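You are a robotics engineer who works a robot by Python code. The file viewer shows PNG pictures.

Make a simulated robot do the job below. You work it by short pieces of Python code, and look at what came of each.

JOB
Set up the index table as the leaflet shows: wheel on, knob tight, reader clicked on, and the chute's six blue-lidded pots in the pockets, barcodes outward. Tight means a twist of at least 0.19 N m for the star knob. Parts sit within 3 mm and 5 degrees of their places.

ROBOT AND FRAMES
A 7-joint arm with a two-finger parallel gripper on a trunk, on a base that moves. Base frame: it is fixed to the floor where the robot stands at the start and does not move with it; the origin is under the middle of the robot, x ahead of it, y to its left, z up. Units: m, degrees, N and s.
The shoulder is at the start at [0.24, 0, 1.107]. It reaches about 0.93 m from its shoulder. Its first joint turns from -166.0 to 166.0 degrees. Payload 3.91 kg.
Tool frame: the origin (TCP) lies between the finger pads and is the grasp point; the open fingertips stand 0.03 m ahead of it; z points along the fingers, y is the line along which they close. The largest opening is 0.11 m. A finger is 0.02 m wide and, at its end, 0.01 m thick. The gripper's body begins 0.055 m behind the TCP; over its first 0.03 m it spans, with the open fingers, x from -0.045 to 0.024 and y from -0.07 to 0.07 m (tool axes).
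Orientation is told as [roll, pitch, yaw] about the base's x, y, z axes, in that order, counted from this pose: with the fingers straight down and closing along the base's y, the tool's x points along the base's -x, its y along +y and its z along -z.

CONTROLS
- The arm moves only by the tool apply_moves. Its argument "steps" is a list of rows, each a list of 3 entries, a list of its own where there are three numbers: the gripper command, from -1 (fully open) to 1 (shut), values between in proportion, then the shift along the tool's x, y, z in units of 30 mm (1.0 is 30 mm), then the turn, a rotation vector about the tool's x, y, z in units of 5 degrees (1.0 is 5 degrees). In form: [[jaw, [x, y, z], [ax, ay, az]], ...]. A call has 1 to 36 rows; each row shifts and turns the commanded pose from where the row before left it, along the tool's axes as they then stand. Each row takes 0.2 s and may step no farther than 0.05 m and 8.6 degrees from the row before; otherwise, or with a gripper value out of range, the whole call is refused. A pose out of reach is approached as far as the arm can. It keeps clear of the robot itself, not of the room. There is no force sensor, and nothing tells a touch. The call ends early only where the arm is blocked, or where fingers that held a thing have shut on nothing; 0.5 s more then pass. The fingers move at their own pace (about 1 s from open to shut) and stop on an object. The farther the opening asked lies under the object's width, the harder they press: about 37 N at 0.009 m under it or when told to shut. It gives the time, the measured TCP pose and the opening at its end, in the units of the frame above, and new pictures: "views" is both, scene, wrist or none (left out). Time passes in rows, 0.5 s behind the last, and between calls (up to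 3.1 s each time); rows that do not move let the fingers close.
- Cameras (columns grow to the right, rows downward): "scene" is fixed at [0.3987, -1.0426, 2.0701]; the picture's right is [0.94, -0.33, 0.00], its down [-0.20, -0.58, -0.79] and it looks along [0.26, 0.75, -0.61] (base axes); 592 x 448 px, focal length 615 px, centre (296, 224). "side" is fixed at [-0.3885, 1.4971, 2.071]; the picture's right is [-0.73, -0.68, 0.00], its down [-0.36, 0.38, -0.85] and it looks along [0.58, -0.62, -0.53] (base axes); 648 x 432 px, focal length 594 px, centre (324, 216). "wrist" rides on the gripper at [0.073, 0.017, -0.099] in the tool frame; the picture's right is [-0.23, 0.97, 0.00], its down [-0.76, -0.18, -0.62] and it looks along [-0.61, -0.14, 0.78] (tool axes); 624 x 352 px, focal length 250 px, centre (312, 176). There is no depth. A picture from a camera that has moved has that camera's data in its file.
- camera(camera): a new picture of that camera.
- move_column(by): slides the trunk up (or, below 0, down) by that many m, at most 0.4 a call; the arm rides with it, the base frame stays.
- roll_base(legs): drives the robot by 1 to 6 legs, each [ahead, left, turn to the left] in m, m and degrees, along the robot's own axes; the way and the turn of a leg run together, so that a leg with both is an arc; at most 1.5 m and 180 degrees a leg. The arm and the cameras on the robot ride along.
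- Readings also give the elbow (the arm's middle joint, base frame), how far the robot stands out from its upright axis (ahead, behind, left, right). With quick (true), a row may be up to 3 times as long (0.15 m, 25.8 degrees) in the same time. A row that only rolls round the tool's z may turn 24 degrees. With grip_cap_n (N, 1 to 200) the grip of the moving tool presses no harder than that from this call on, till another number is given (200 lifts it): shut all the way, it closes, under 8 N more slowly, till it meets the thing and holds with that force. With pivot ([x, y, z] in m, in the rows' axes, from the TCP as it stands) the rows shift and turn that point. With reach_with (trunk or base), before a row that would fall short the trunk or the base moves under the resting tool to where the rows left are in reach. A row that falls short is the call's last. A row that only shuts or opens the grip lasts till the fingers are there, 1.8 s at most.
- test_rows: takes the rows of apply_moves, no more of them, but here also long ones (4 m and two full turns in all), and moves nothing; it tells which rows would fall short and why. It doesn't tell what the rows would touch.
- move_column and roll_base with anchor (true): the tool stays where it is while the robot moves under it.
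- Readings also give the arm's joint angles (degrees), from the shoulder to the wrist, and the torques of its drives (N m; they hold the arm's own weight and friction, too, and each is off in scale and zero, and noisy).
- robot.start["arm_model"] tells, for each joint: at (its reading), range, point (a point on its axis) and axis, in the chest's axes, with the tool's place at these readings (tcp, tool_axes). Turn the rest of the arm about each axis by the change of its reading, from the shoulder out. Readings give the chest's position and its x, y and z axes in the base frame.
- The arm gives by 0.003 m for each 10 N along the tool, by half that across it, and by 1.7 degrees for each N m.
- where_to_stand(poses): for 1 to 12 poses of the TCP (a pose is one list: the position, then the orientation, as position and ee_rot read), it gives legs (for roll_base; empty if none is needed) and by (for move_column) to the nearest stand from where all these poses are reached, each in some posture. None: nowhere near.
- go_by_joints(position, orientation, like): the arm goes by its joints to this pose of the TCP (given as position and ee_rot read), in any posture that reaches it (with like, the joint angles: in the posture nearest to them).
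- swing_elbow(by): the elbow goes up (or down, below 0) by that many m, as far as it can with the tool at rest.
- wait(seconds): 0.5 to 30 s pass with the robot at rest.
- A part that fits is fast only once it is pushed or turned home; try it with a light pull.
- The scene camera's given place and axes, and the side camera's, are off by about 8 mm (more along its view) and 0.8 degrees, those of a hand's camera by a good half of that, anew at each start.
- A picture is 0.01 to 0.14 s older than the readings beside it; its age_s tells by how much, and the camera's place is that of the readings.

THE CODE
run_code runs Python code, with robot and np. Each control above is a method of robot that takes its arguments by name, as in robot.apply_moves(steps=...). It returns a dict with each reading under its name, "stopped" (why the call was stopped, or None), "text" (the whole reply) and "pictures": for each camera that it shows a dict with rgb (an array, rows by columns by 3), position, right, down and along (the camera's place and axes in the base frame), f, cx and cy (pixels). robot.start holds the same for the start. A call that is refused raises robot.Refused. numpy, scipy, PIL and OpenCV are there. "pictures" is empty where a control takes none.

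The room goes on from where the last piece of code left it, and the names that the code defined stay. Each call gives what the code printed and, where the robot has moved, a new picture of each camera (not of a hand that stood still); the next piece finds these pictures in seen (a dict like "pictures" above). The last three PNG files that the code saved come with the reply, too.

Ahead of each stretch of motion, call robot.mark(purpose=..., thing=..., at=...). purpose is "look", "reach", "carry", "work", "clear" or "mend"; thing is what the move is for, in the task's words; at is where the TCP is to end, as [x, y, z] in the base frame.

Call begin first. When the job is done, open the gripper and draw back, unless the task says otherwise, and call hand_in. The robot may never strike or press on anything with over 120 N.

Request:
begin()

```text
The code runs in /workdir/runs/start0.
time: 0.0
position: [0.5532, -0.0554, 1.1882]
ee_rot: [0.0, 0.0, 0.0]
opening: 0.1101
joint angles: [74.9, 108.3, -51.3, 118.6, -52.9, 111.7, -122.4]
joint torques: [0.27, 13.87, 8.07, -4.13, -0.19, 0.34, 0.04]
elbow: [0.3557, -0.3199, 1.2422]
trunk travel left (down, up): [-0.622, 0.061]
robot x, y, heading: [0.0024, -0.0002, 0.1]
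stands out: [0.603, 0.34, 0.34, 0.385]
chest position: [0.1406, -0.0001, 1.1063]
chest axes: [[1.0, 0.0, 0.0], [0.0, 1.0, 0.0], [0.0, 0.0, 1.0]]
at 0 s; pictures: scene, wrist, side
```

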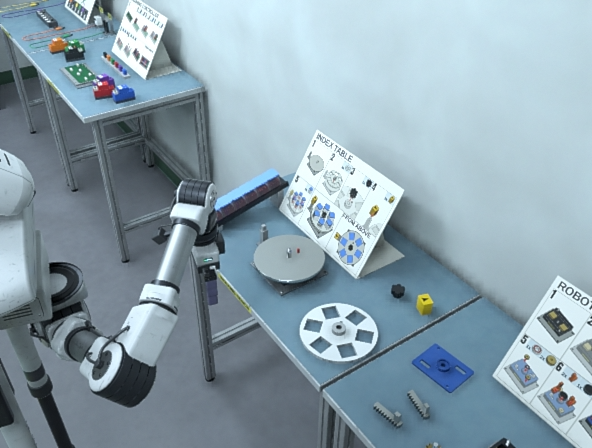

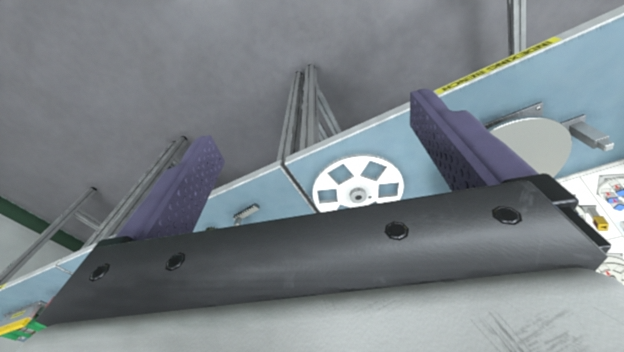

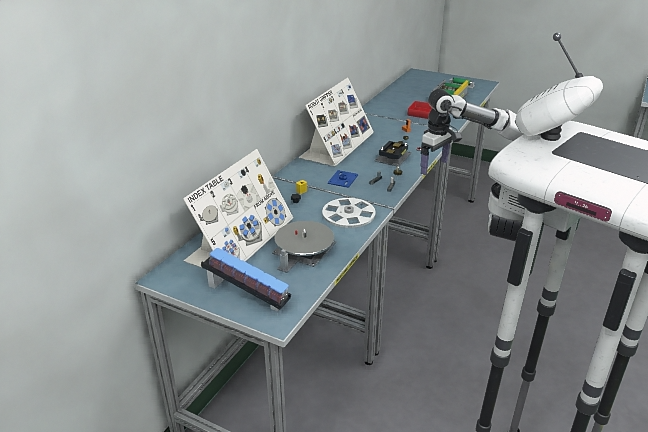

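```python
from PIL import Image
import cv2, os
print(robot.start.keys())
print(robot.start['text'])
print(robot.start['arm_model'])
P=robot.start['pictures']
for k,v in P.items():
    print(k,{a:b for a,b in v.items() if a!='rgb'}, v['rgb'].shape)
def crop(p,box,s,name):
    im=Image.fromarray(p['rgb'] if isinstance(p,dict) else p).crop(box)
    im=im.resize((int(im.width*s),int(im.height*s)),Image.BICUBIC); im.save(name)
crop(P['scene'],(260,120,420,290),6,'a.png')
crop(P['side'],(170,140,390,320),5,'b.png')
crop(P['scene'],(200,160,460,380),4,'c.png')
```

```text
dict_keys(['stopped', 'text', 'time', 'position', 'ee_rot', 'opening', 'joint angles', 'joint torques', 'elbow', 'trunk travel left (down, up)', 'robot x, y, heading', 'stands out', 'chest position', 'chest axes', 'pictures', 'arm_model'])
time: 0.0
position: [0.5532, -0.0554, 1.1882]
ee_rot: [0.0, 0.0, 0.0]
opening: 0.1101
joint angles: [74.9, 108.3, -51.3, 118.6, -52.9, 111.7, -122.4]
joint torques: [0.27, 13.87, 8.07, -4.13, -0.19, 0.34, 0.04]
elbow: [0.3557, -0.3199, 1.2422]
trunk travel left (down, up): [-0.622, 0.061]
robot x, y, heading: [0.0024, -0.0002, 0.1]
stands out: [0.603, 0.34, 0.34, 0.385]
chest position: [0.1406, -0.0001, 1.1063]
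chest axes: [[1.0, 0.0, 0.0], [0.0, 1.0, 0.0], [0.0, 0.0, 1.0]]
{'at': [74.92, 108.35, -51.3, 118.64, -52.93, 111.71, -122.43], 'range': [[-164.0, 164.0], [-66.0, 124.0], [-147.0, 147.0], [2.0, 147.0], [-164.0, 164.0], [-115.0, 115.0], [-172.0, 172.0]], 'point': [[0.1, 0.0, 0.1], [0.1, 0.0, 0.0], [0.1267, -0.099, 0.034], [0.2137, -0.3161, 0.1343], [0.2906, -0.2474, 0.1967], [0.4125, -0.0554, 0.2872], [0.4125, -0.0555, 0.2172]], 'axis': [[0.0, 0.0, -1.0], [-0.9655, -0.2602, 0.0], [0.247, -0.9165, 0.3148], [-0.6677, 0.0745, 0.7407], [0.498, 0.7843, 0.37], [-0.844, 0.5363, -0.0009], [0.0008, -0.0004, -1.0]], 'slides': [False, False, False, False, False, False, False], 'tcp': [0.4127, -0.0555, 0.0822], 'tool_axes': [[-1.0, 0.0001, -0.0008], [0.0001, 1.0, -0.0004], [0.0008, -0.0004, -1.0]]}
scene {'position': array([ 0.3987, -1.0426,  2.0701]), 'right': array([ 0.9426, -0.334 ,  0.    ]), 'down': array([-0.2038, -0.5751, -0.7923]), 'along': array([ 0.2646,  0.7468, -0.6102]), 'f': 615.4, 'cx': 296.0, 'cy': 224.0, 'age_s': 0.098} (448, 592, 3)
wrist {'position': array([ 0.4811, -0.0382,  1.2884]), 'right': array([ 2.273e-01,  9.738e-01, -4.000e-04]), 'down': array([ 0.7614, -0.1774,  0.6235]), 'along': array([ 0.6071, -0.142 , -0.7818]), 'f': 250.2, 'cx': 312.0, 'cy': 176.0, 'age_s': 0.035} (352, 624, 3)
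side {'position': array([-0.3885,  1.4971,  2.071 ]), 'right': array([-0.7293, -0.6842,  0.    ]), 'down': array([-0.3611,  0.3849, -0.8494]), 'along': array([ 0.5812, -0.6195, -0.5277]), 'f': 593.5, 'cx': 324.0, 'cy': 216.0, 'age_s': 0.038} (432, 648, 3)
at 0 s; pictures: a.png, b.png, c.png
```

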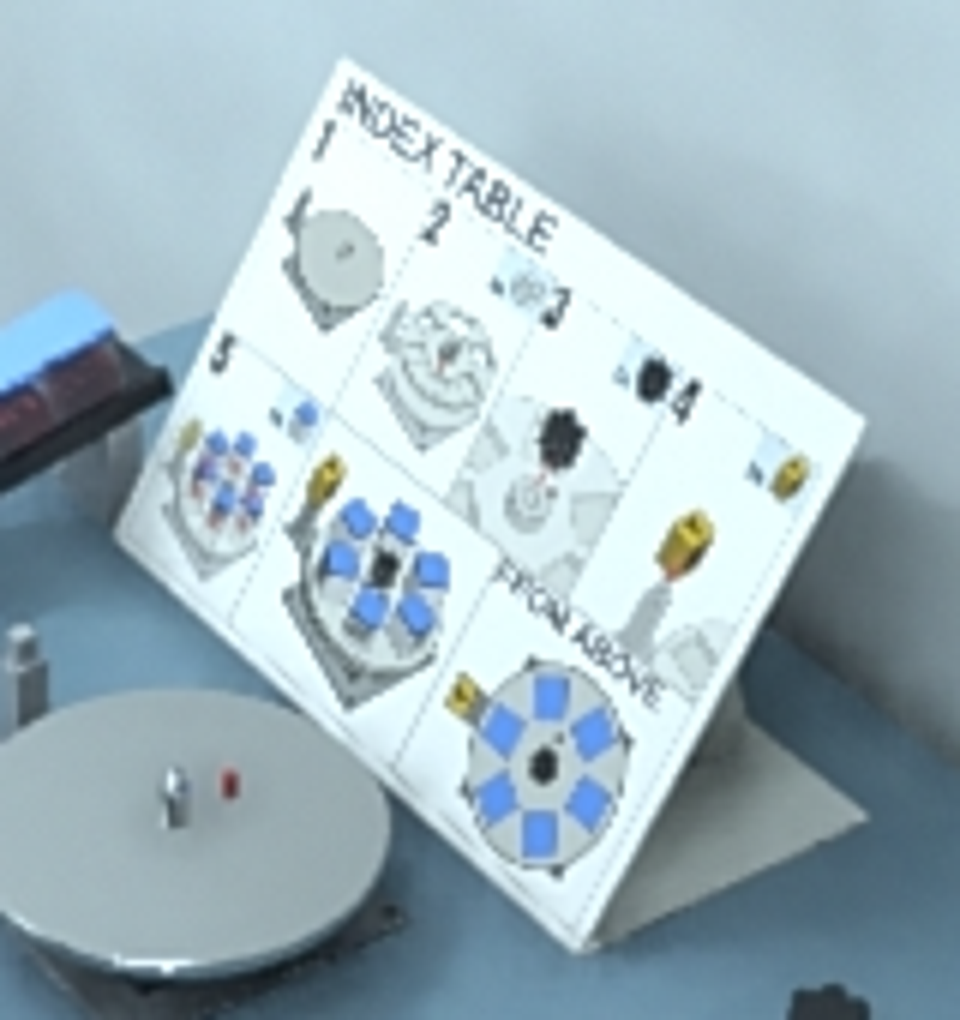

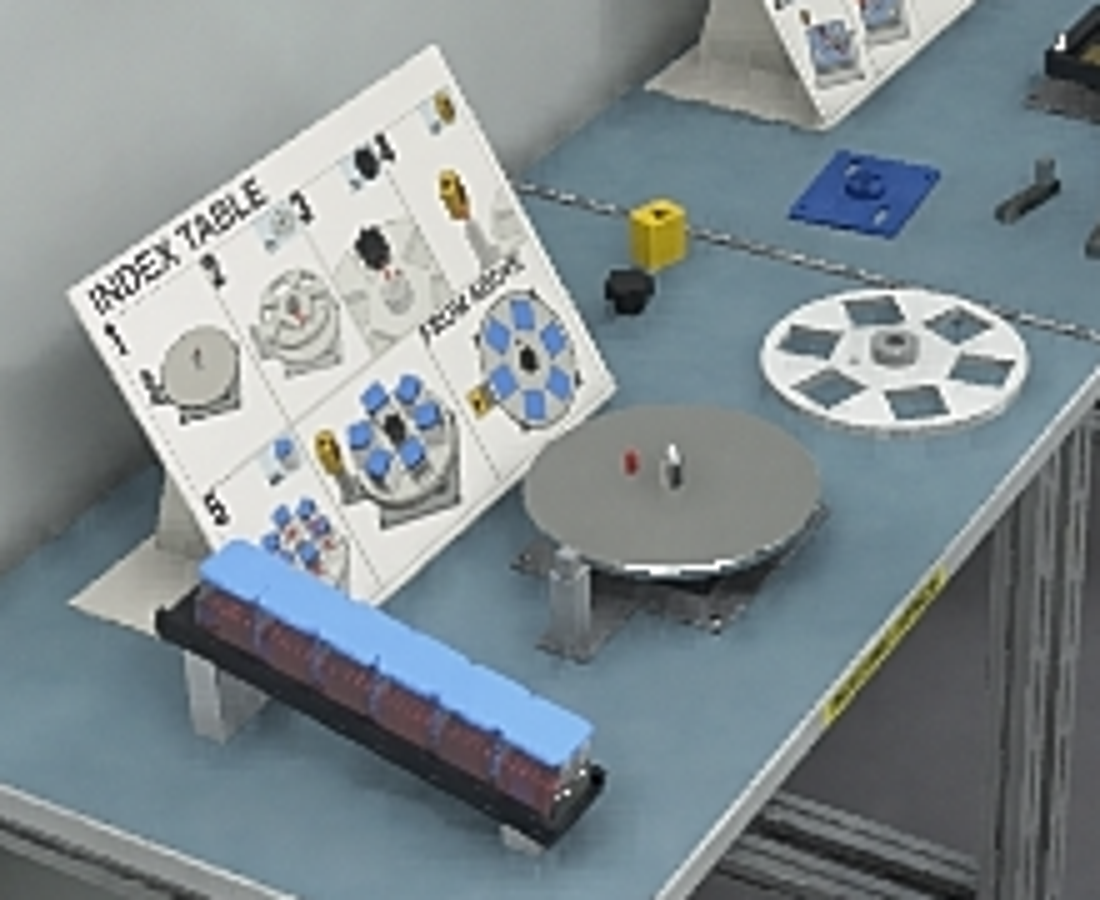

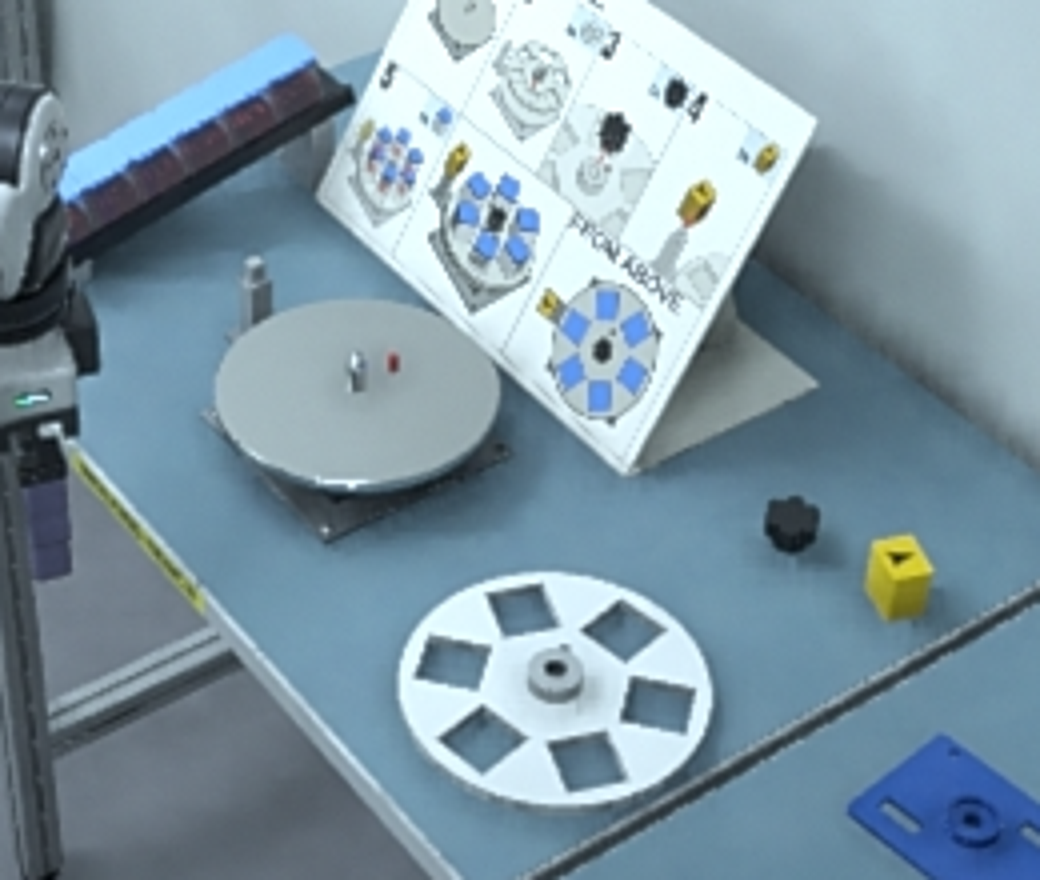

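```python
def ray(p,u,v):
    d=np.array(p['along'])+np.array(p['right'])*(u-p['cx'])/p['f']+np.array(p['down'])*(v-p['cy'])/p['f']
    return np.array(p['position'],float), d/np.linalg.norm(d)
def proj(p,X):
    d=np.asarray(X,float)-p['position']
    z=d@p['along']
    return np.stack([p['cx']+p['f']*(d@p['right'])/z, p['cy']+p['f']*(d@p['down'])/z],-1)
def tri(obs):
    A=np.zeros((3,3));b=np.zeros(3)
    rs=[ray(*o) for o in obs]
    for o,d in rs:
        M=np.eye(3)-np.outer(d,d);A+=M;b+=M@o
    X=np.linalg.solve(A,b)
    return X,[float(np.linalg.norm(np.cross(X-o,d))) for o,d in rs]
def onz(p,u,v,z):
    o,d=ray(p,u,v);return o+d*(z-o[2])/d[2]
np.set_printoptions(precision=4,suppress=True,linewidth=150)
sc,sd,wr=P['scene'],P['side'],P['wrist']
def c_(x,y): return (sc,200+x/4,160+y/4)
def b_(x,y): return (sd,170+x/5,140+y/5)
for n,o in dict(shaft=[c_(356,352),b_(672,445)],shaftb=[c_(356,388),b_(673,485)],pin=[c_(393,356),b_(631,453)],hub=[c_(555,667),b_(896,339)],knob=[c_(793,515),b_(629,280)],reader=[c_(899,556),b_(658,212)],post=[c_(254,260),b_(567,552)],leafTR=[c_(817,120),b_(434,42)],leafBR=[c_(627,474),b_(618,385)]).items():
    print(n,*tri(o))
def rect(p,quad,name,W=1200,H=850):
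    M=cv2.getPerspectiveTransform(np.float32(quad)-0.5,np.float32([[0,0],[W,0],[W,H],[0,H]]))
    Image.fromarray(cv2.warpPerspective(p['rgb'],M,(W,H),flags=cv2.INTER_CUBIC)).save(name)
rect(sc,[(260+343/6,120+57/6),(260+866/6,120+418/6),(260+580/6,120+953/6),(260+112/6,120+538/6)],'a.png')
BL=None
crop(sc,(290,230,450,370),7,'b.png')
crop(sd,(265,170,385,275),9,'c.png')
```

```text
shaft [0.8487 0.2673 0.9255] [0.010914218751130795, 0.01091421875113102]
shaftb [0.8485 0.2669 0.8915] [0.011156180610407372, 0.011156180610407563]
pin [0.881  0.2756 0.9073] [0.011965879037451528, 0.011965879037451463]
hub [ 0.8886 -0.0203  0.8699] [0.011132966318624574, 0.011132966318624154]
knob [1.1043 0.0594 0.8696] [0.012382739968294091, 0.01238273996829425]
reader [ 1.1454 -0.0157  0.8861] [0.013024520409453844, 0.013024520409453988]
post [0.8126 0.4032 0.9208] [0.011029059954085948, 0.011029059954085783]
leafTR [1.1653 0.1964 1.1067] [0.012683072738914374, 0.012683072738914452]
leafBR [1.0198 0.1555 0.8505] [0.011652048177151096, 0.011652048177150995]
at 0 s; pictures: a.png, b.png, c.png
```

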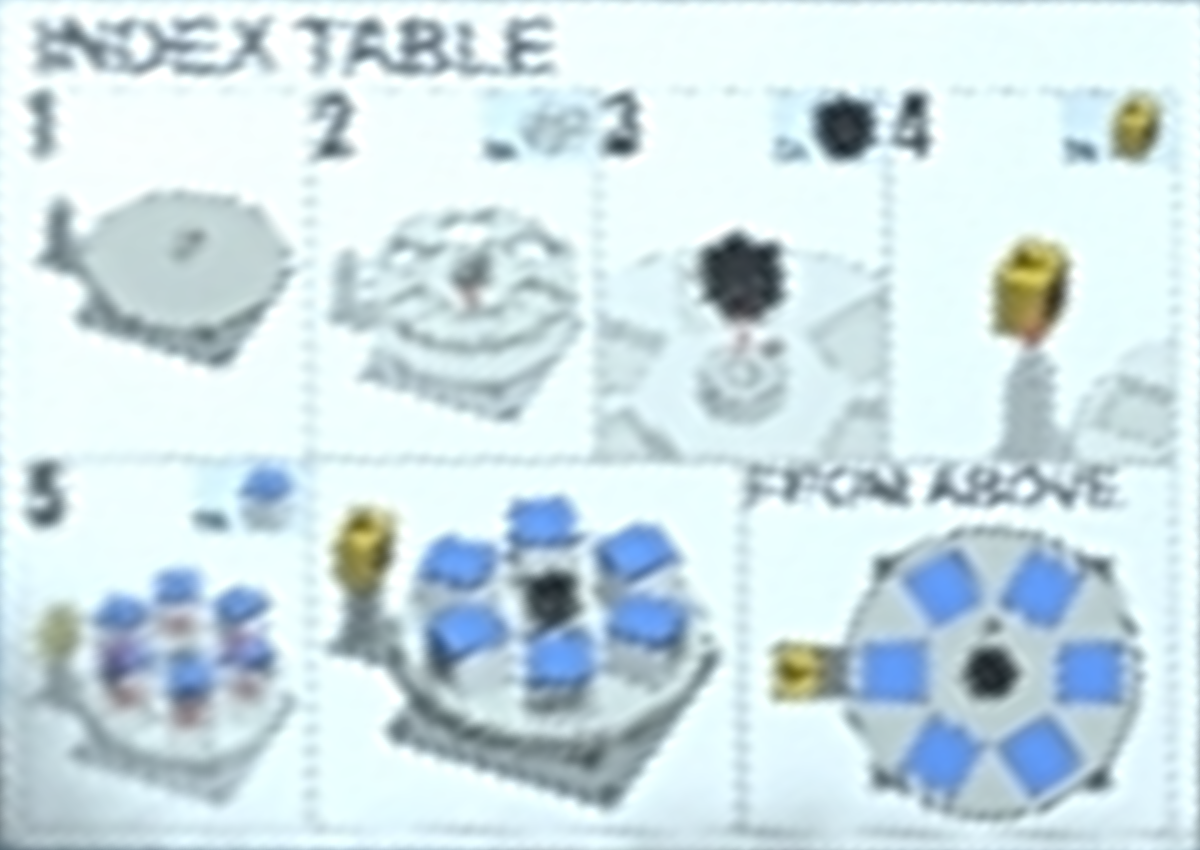

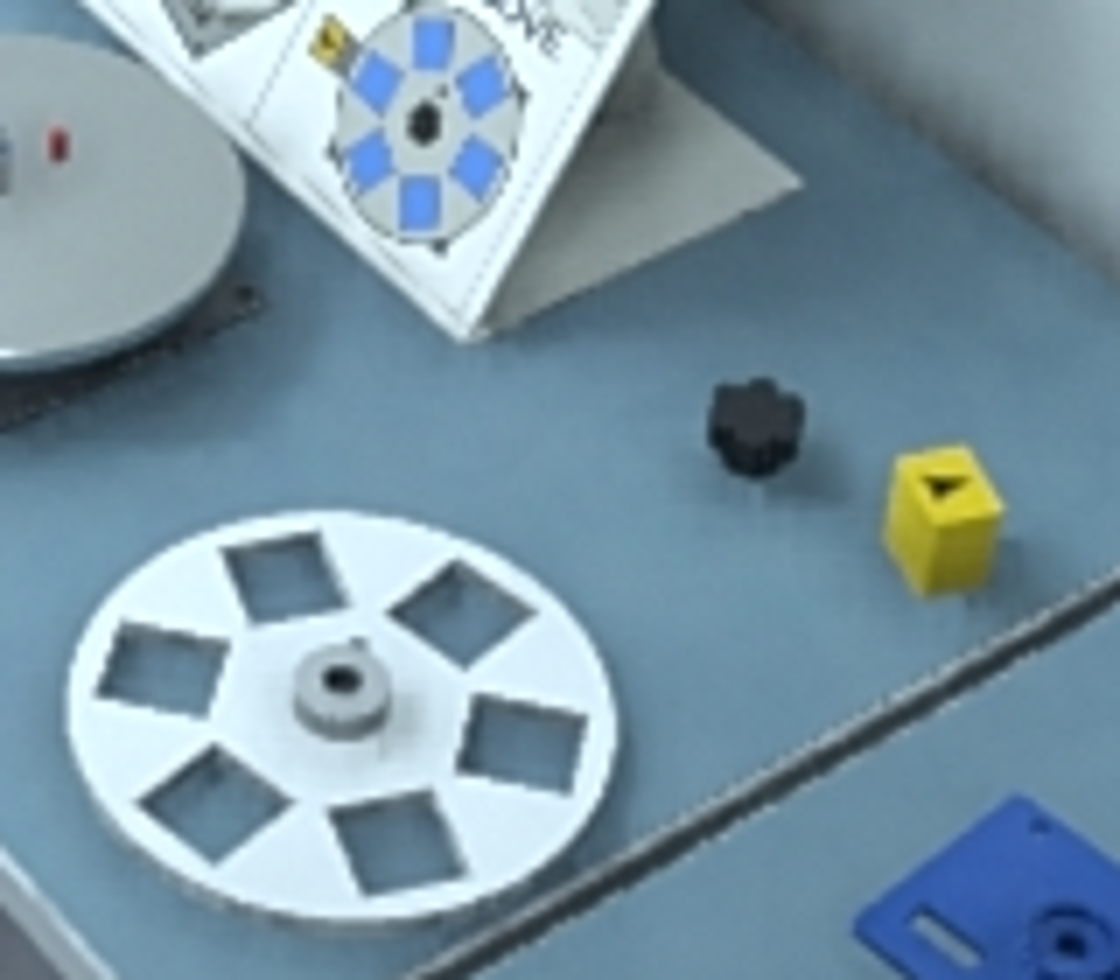

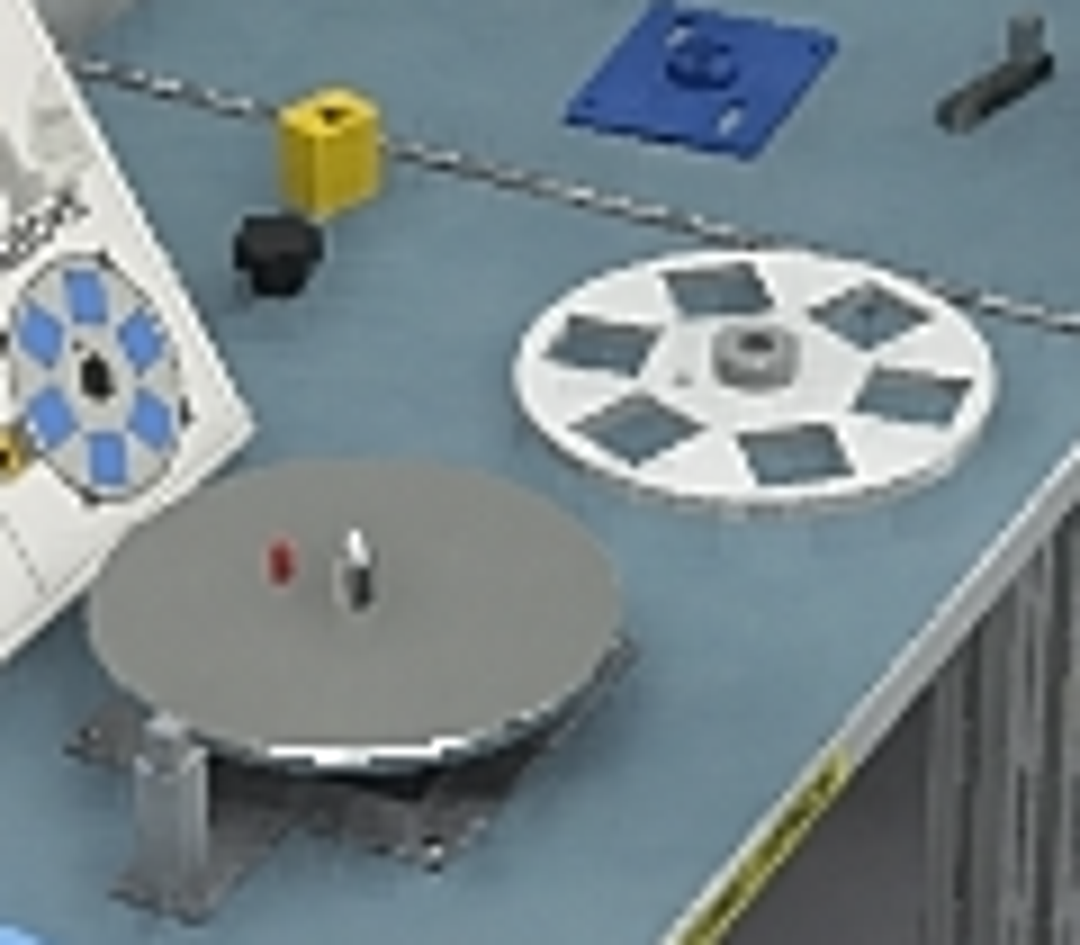

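```python
crop(wr,(270,0,624,280),4,'a.png')
crop(sd,(190,235,310,330),10,'b.png')
crop(wr,(0,0,624,352),2.4,'c.png')
```

```text
at 0 s; pictures: a.png, b.png, c.png
```

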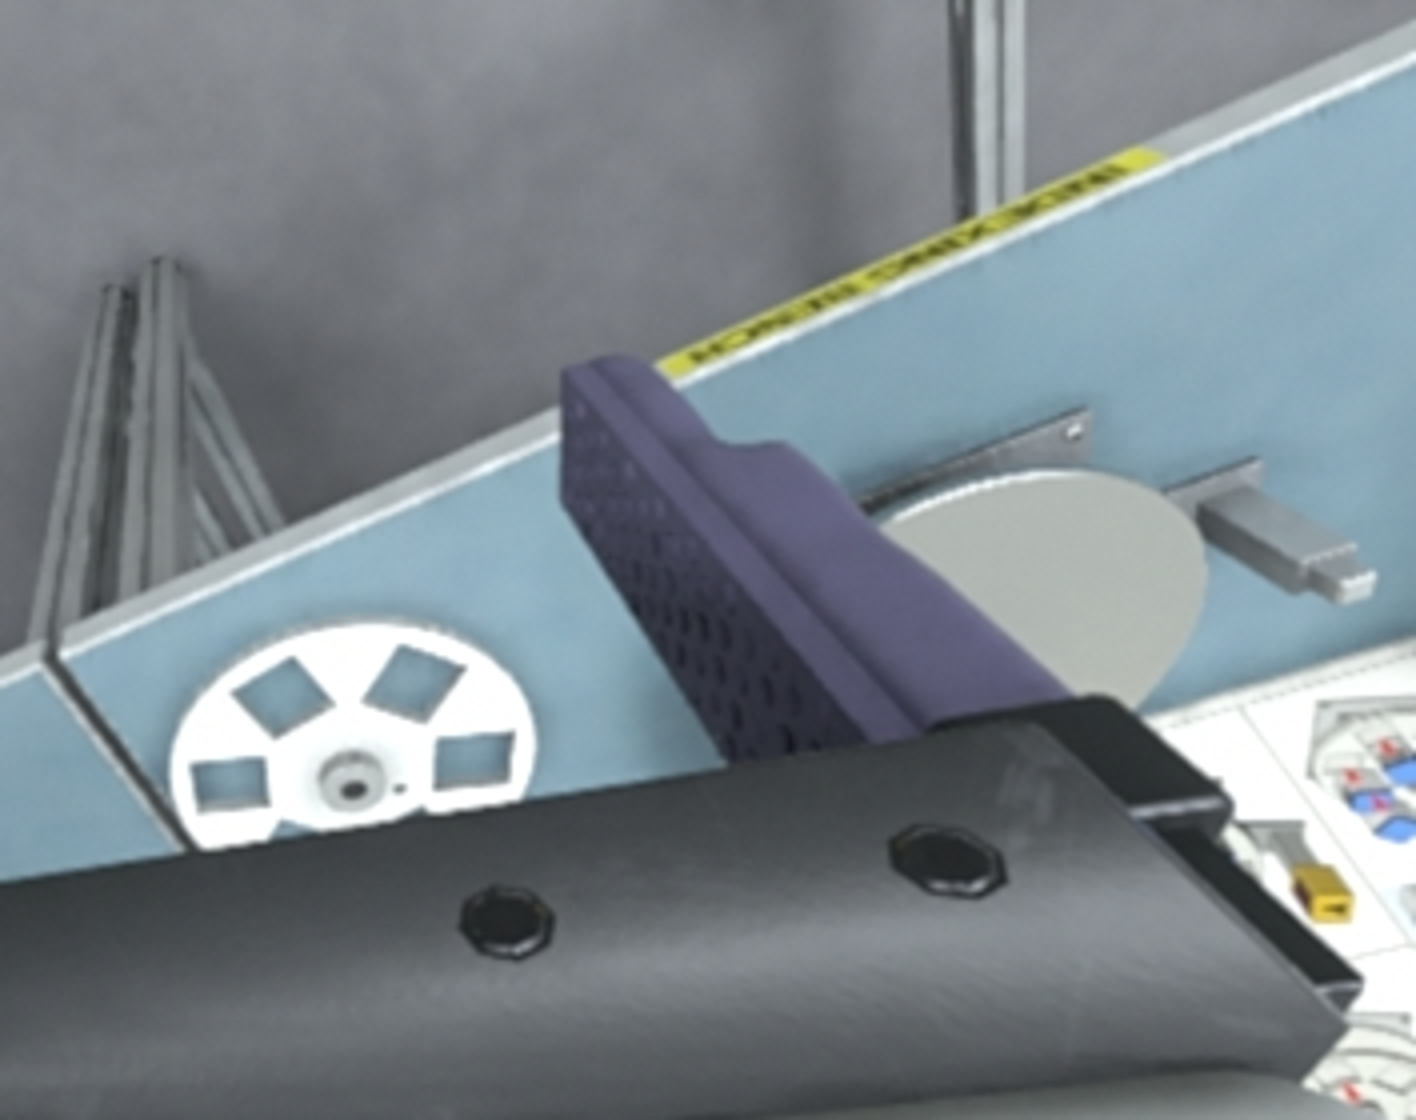

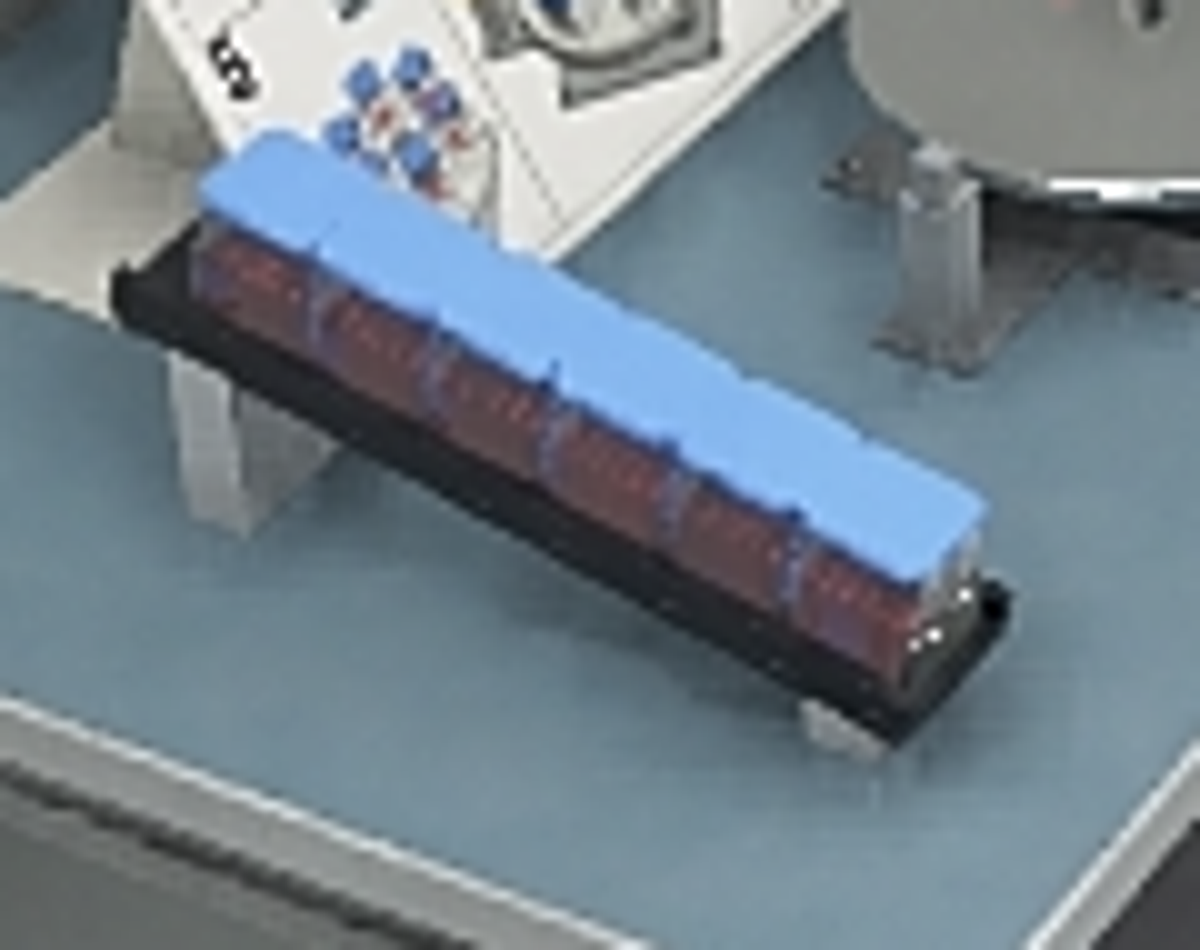

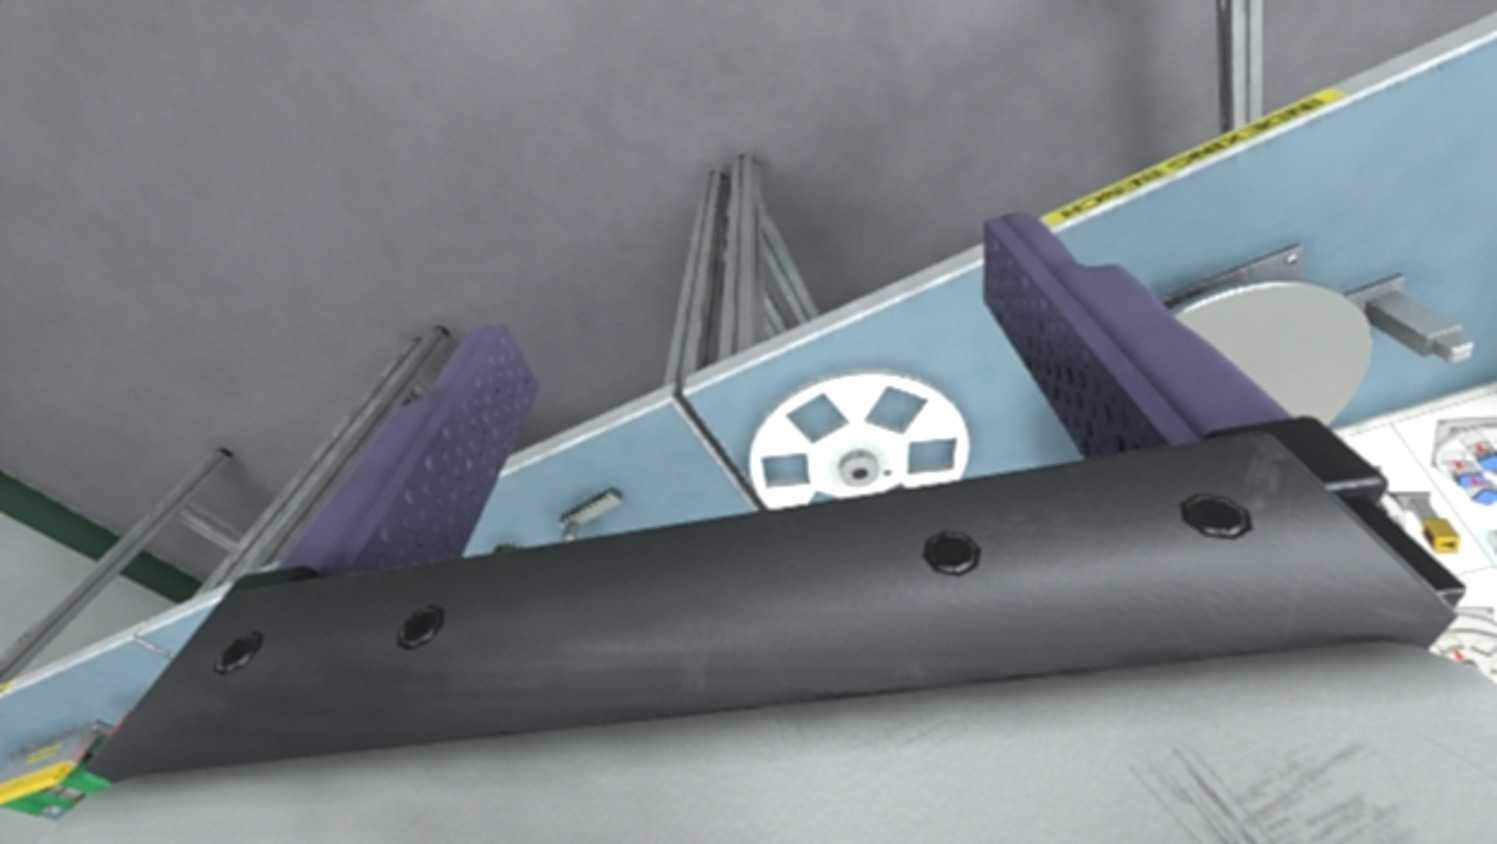

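```python
crop(sc,(0,130,300,448),3.5,'a.png')
crop(sd,(390,20,648,280),4.5,'b.png')
for n,(u,v) in dict(cornerFL=(283,345),cornerBL=(136,284),cornerFR=(393,210)).items(): print(n,onz(sd,u,v,0.85))
for n,(u,v) in dict(cornerFR=(321,388),cornerBR=(480,296)).items(): print(n,onz(sc,u,v,0.85))
```

```text
cornerFL [0.5596 0.6596 0.85  ]
cornerBL [1.1174 0.7964 0.85  ]
cornerFR [ 0.7877 -0.1563  0.85  ]
cornerFR [ 0.768  -0.1811  0.85  ]
cornerBR [ 1.3058 -0.0364  0.85  ]
at 0 s; pictures: a.png, b.png
```

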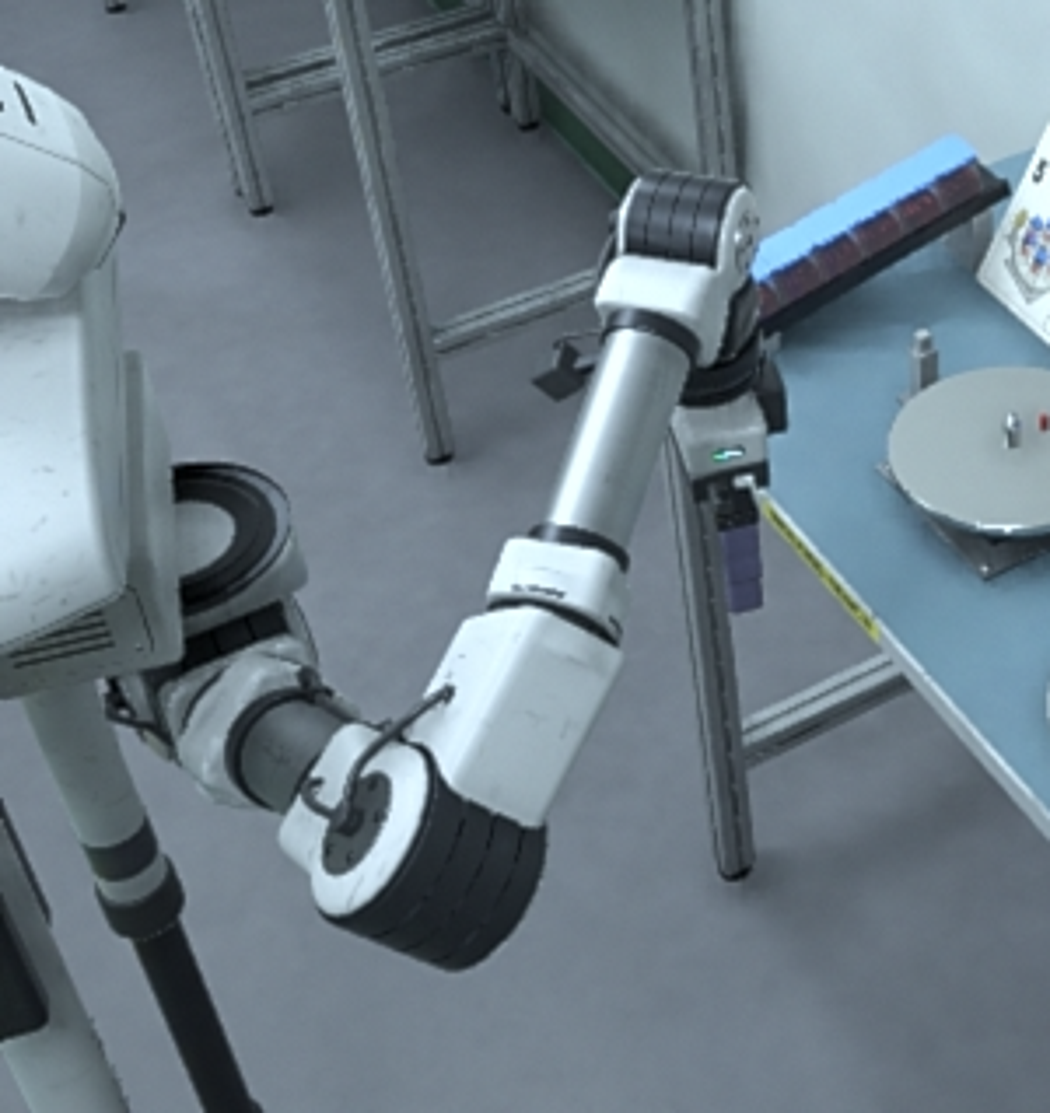

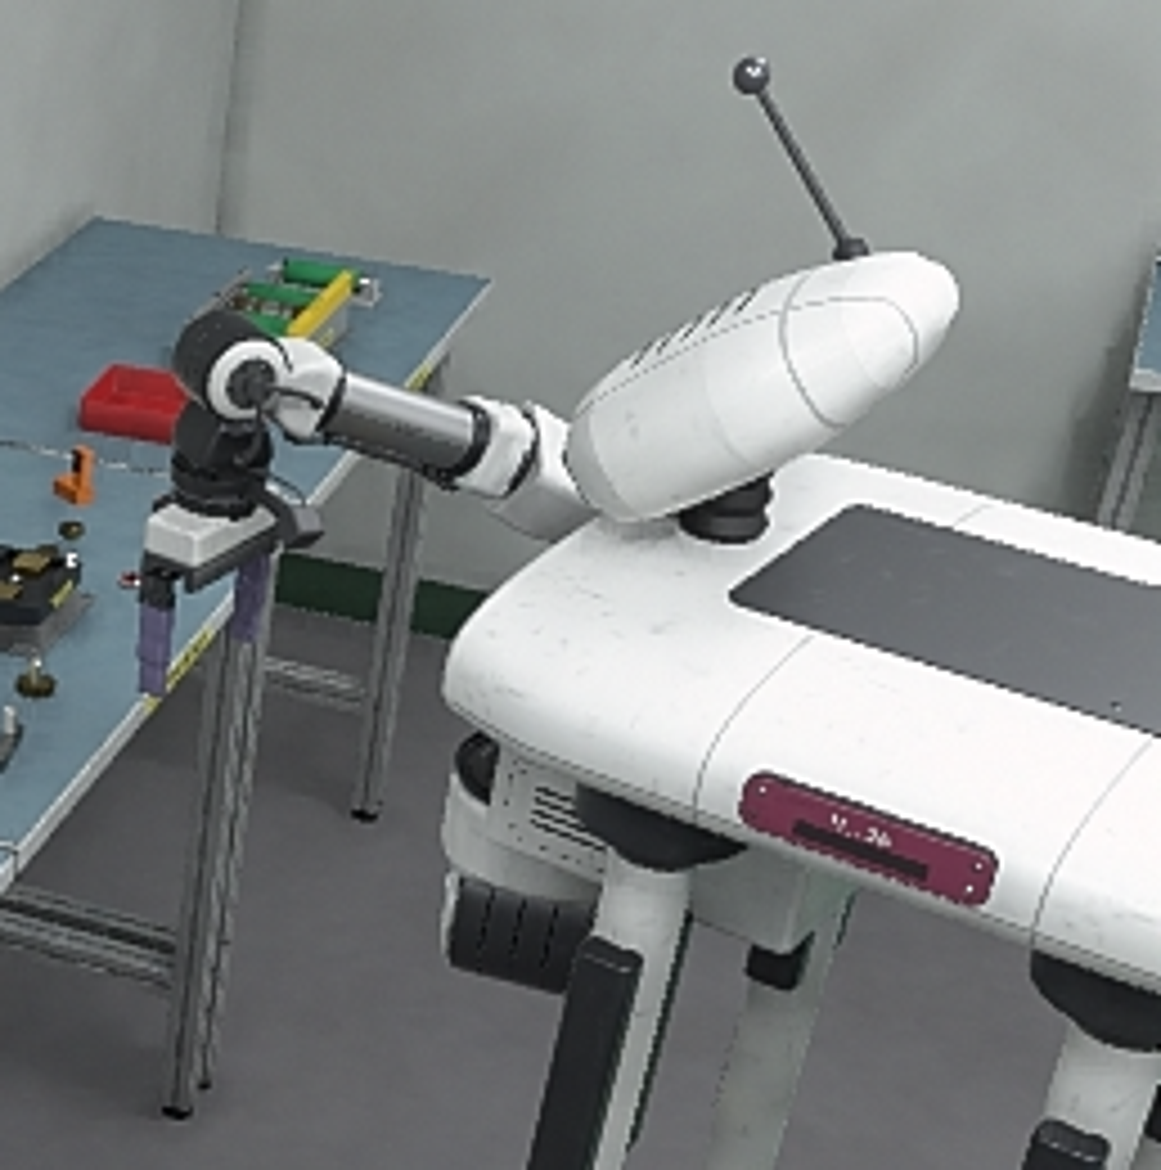

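```python
from scipy.spatial.transform import Rotation as Ro
from scipy.optimize import least_squares
R0=np.diag([-1.,1,-1])
def Rof(e): return Ro.from_euler('xyz',e,degrees=True).as_matrix()@R0
def eof(R): return Ro.from_matrix(R@R0.T).as_euler('xyz',degrees=True)
def Rz(a): return Ro.from_euler('z',a,degrees=True).as_matrix()
AM=robot.start['arm_model']
def fk(q):
    T=np.eye(4);pts=[]
    for i in range(7):
        a=np.array(AM['axis'][i]);a/=np.linalg.norm(a);p=np.array(AM['point'][i])
        pts.append(T[:3,:3]@p+T[:3,3])
        R=Ro.from_rotvec(a*np.radians(q[i]-AM['at'][i])).as_matrix()
        M=np.eye(4);M[:3,:3]=R;M[:3,3]=p-R@p;T=T@M
    return T[:3,:3]@np.array(AM['tcp'])+T[:3,3],T[:3,:3]@np.array(AM['tool_axes']).T,np.array(pts)
for j4 in (2,20,40,60,147):
    q=np.array(AM['at']);q[3]=j4;pts=fk(q)[2];print(j4,np.linalg.norm(pts[5]-pts[1]))
h=onz(sd,265+684/9,170+379/9,0.857);c=onz(sd,265+756/9,170+372/9,0.857);print('hole',h-c,np.degrees(np.arctan2(*(h-c)[1::-1])))
# chute top corners
print(tri([c_(290,31),(sd,190+19.5,235+19.0)]),tri([c_(320,57),(sd,190+27.5,235+12.5)]))
for z in (0.92,0.94): print(onz(sd,190+91,235+59,z),onz(sd,190+99.5,235+50.5,z))
r=robot.where_to_stand(poses=[[0.889,-0.02,0.89,0,0,-118],[0.849,0.267,0.93,0,0,-165],[1.104,0.059,0.885,0,0,0],[1.145,-0.016,0.89,0,0,-100],[0.813,0.403,0.96,0,0,-100],[0.68,0.5,0.93,0,-15,15]])
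print(r['text'])
```

```text
2 0.7212098267903339
20 0.721387322241681
40 0.7007660812370659
60 0.6588524176298617
147 0.2720874984350771
hole [0.019  0.0259 0.    ] 53.67405948424508
(array([0.9137, 0.6272, 0.973 ]), [0.010515343640770305, 0.010515343640770423]) (array([0.9265, 0.5854, 0.9704]), [0.010882165928914798, 0.01088216592891502])
[0.6675 0.5621 0.92  ] [0.6783 0.5159 0.92  ]
[0.6492 0.5784 0.94  ] [0.6598 0.5329 0.94  ]
legs: [[0.375, 0.0, 0.0]]
by: 0.0
at 0 s; pictures: scene, wrist, side
```

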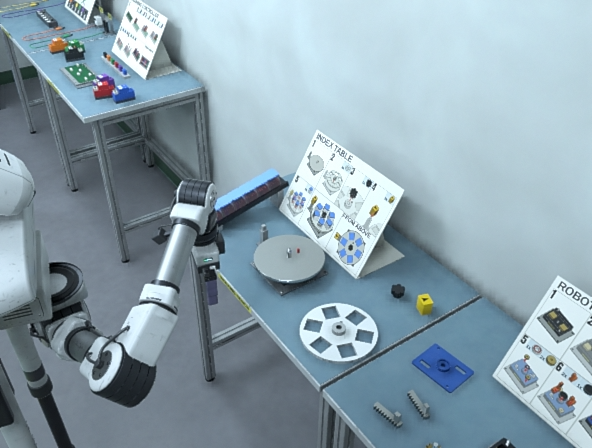

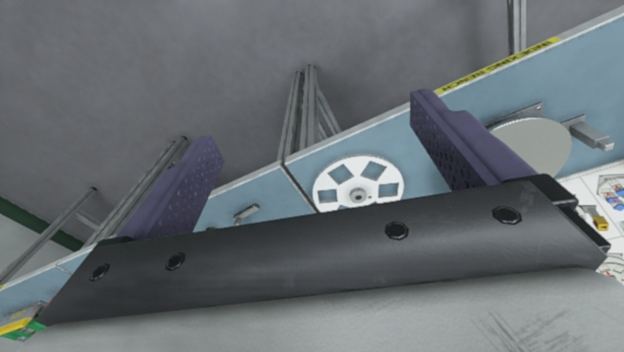

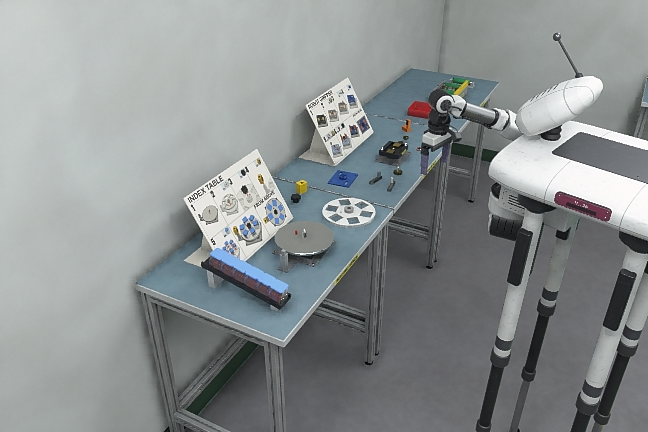

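```python
S=dict(p=np.array(robot.start['position']),R=Rof(robot.start['ee_rot']),jaw=-1.,last=robot.start)
def row(p0,R0_,p1,R1,jaw):
    return [float(np.clip(jaw,-1,1)),(R0_.T@(p1-p0)/0.03).tolist(),(Ro.from_matrix(R0_.T@R1).as_rotvec(degrees=True)/5).tolist()]
def rel(base,pose):
    p=Rz(-base[2])@(np.array(pose[:3])-[base[0],base[1],0]);e=eof(Rz(-base[2])@Rof(pose[3:]));return [*p,*e]
poses=dict(wheel=[0.889,-0.02,0.89,0,0,-118],shaft=[0.849,0.267,0.93,0,0,-160],knob=[1.104,0.059,0.885,0,0,0],reader=[1.145,-0.016,0.89,0,0,-100],post=[0.813,0.403,0.96,0,0,-100],chute=[0.69,0.54,0.93,0,-12,15],near=[0.78,0.25,0.94,0,0,-15])
for base in ([0.257,0.007,15],[0.28,0.03,15]):
    for n,po in poses.items():
        q=rel(base,po)
        r=robot.test_rows(steps=[row(S['p'],S['R'],np.array(q[:3]),Rof(q[3:]),-1)])
        print(base,n,np.round(q,3),r['text'].replace('\n',' | '),'||',robot.where_to_stand(poses=[list(map(float,q))])['text'].replace('\n',' '))
```

```text
[0.257, 0.007, 15] wheel [   0.603   -0.19     0.89     0.       0.    -133.   ] every row is in reach || legs: [] by: 0.0
[0.257, 0.007, 15] shaft [   0.639    0.098    0.93     0.       0.    -175.   ] every row is in reach || legs: [] by: 0.0
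[0.257, 0.007, 15] knob [  0.832  -0.169   0.885   0.      0.    -15.   ] every row is in reach || legs: [[0.075, 0.0, 0.0]] by: 0.0
[0.257, 0.007, 15] reader [   0.852   -0.252    0.89     0.       0.    -115.   ] every row is in reach || legs: [[0.075, -0.075, 0.0]] by: 0.0
[0.257, 0.007, 15] post [   0.64     0.239    0.96     0.       0.    -115.   ] every row is in reach || legs: [] by: 0.0
[0.257, 0.007, 15] chute [  0.556   0.403   0.93    0.    -12.     -0.   ] every row is in reach || legs: [] by: 0.0
[0.257, 0.007, 15] near [  0.568   0.099   0.94    0.      0.    -30.   ] every row is in reach || legs: [] by: 0.0
[0.28, 0.03, 15] wheel [   0.575   -0.206    0.89     0.       0.    -133.   ] every row is in reach || legs: [] by: 0.0
[0.28, 0.03, 15] shaft [   0.611    0.082    0.93     0.       0.    -175.   ] every row is in reach || legs: [] by: 0.0
[0.28, 0.03, 15] knob [  0.803  -0.185   0.885   0.      0.    -15.   ] every row is in reach || legs: [[0.075, 0.0, 0.0]] by: 0.0
[0.28, 0.03, 15] reader [   0.824   -0.268    0.89     0.       0.    -115.   ] every row is in reach || legs: [[0.075, 0.0, 0.0]] by: 0.0
[0.28, 0.03, 15] post [   0.611    0.222    0.96     0.       0.    -115.   ] every row is in reach || legs: [] by: 0.0
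[0.28, 0.03, 15] chute [  0.528   0.387   0.93    0.    -12.     -0.   ] every row is in reach || legs: [] by: 0.0
[0.28, 0.03, 15] near [  0.54    0.083   0.94    0.      0.    -30.   ] every row is in reach || legs: [] by: 0.0
at 0 s; pictures: scene, wrist, side
```

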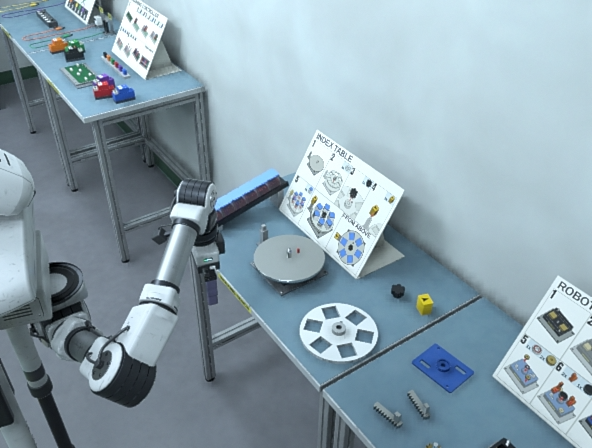

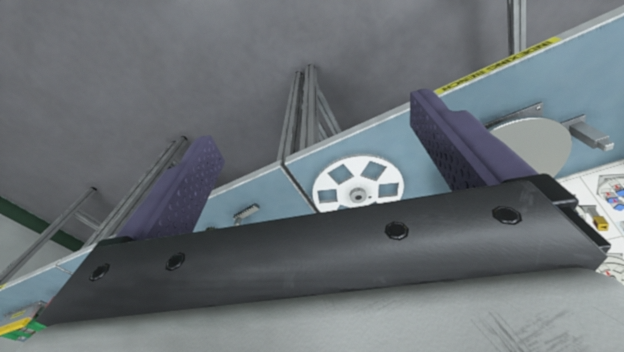

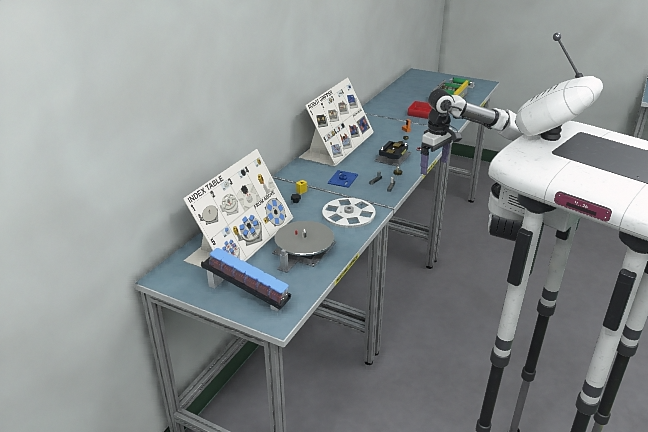

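```python
V={}
def keep(name,r,pics=None):
    pics=dict(r['pictures']) if pics is None else pics
    for c in ('wrist','scene','side'):
        if c not in pics: pics[c]=robot.camera(camera=c)['pictures'][c]
    V[name]=dict(r=r,p=np.array(r['position']),R=Rof(r['ee_rot']),**pics)
    return V[name]
keep('s0',robot.start)
robot.mark(purpose='reach',thing='wheel',at=[0.82,0.11,1.188])
r=robot.roll_base(legs=[[0.273,-0.016,15]])
print(r['text'])
c=robot.camera(camera='wrist');print(c.keys(),c['text'])
keep('s1',r)
S.update(p=np.array(r['position']),R=Rof(r['ee_rot']),last=r)
crop(V['s1']['wrist'],(0,0,624,352),2.4,'c.png')
```

```text
time: 2.2
position: [0.8175, 0.1104, 1.1897]
ee_rot: [0.0, 0.0, 15.2]
opening: 0.1101
joint angles: [74.9, 108.4, -51.3, 118.6, -52.9, 111.7, -122.4]
joint torques: [0.24, 13.6, 8.01, -4.23, -0.21, 0.36, 0.01]
elbow: [0.6939, -0.1947, 1.2385]
trunk travel left (down, up): [-0.622, 0.061]
robot x, y, heading: [0.2687, 0.0191, 15.0]
stands out: [0.603, 0.34, 0.34, 0.385]
chest position: [0.4046, 0.0569, 1.1066]
chest axes: [[0.9656, 0.2599, -0.0003], [-0.2599, 0.9656, -0.0001], [0.0003, 0.0002, 1.0]]
dict_keys(['stopped', 'text', 'taken', 'pictures']) taken
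at 2 s; pictures: scene, wrist, side, c.png
```

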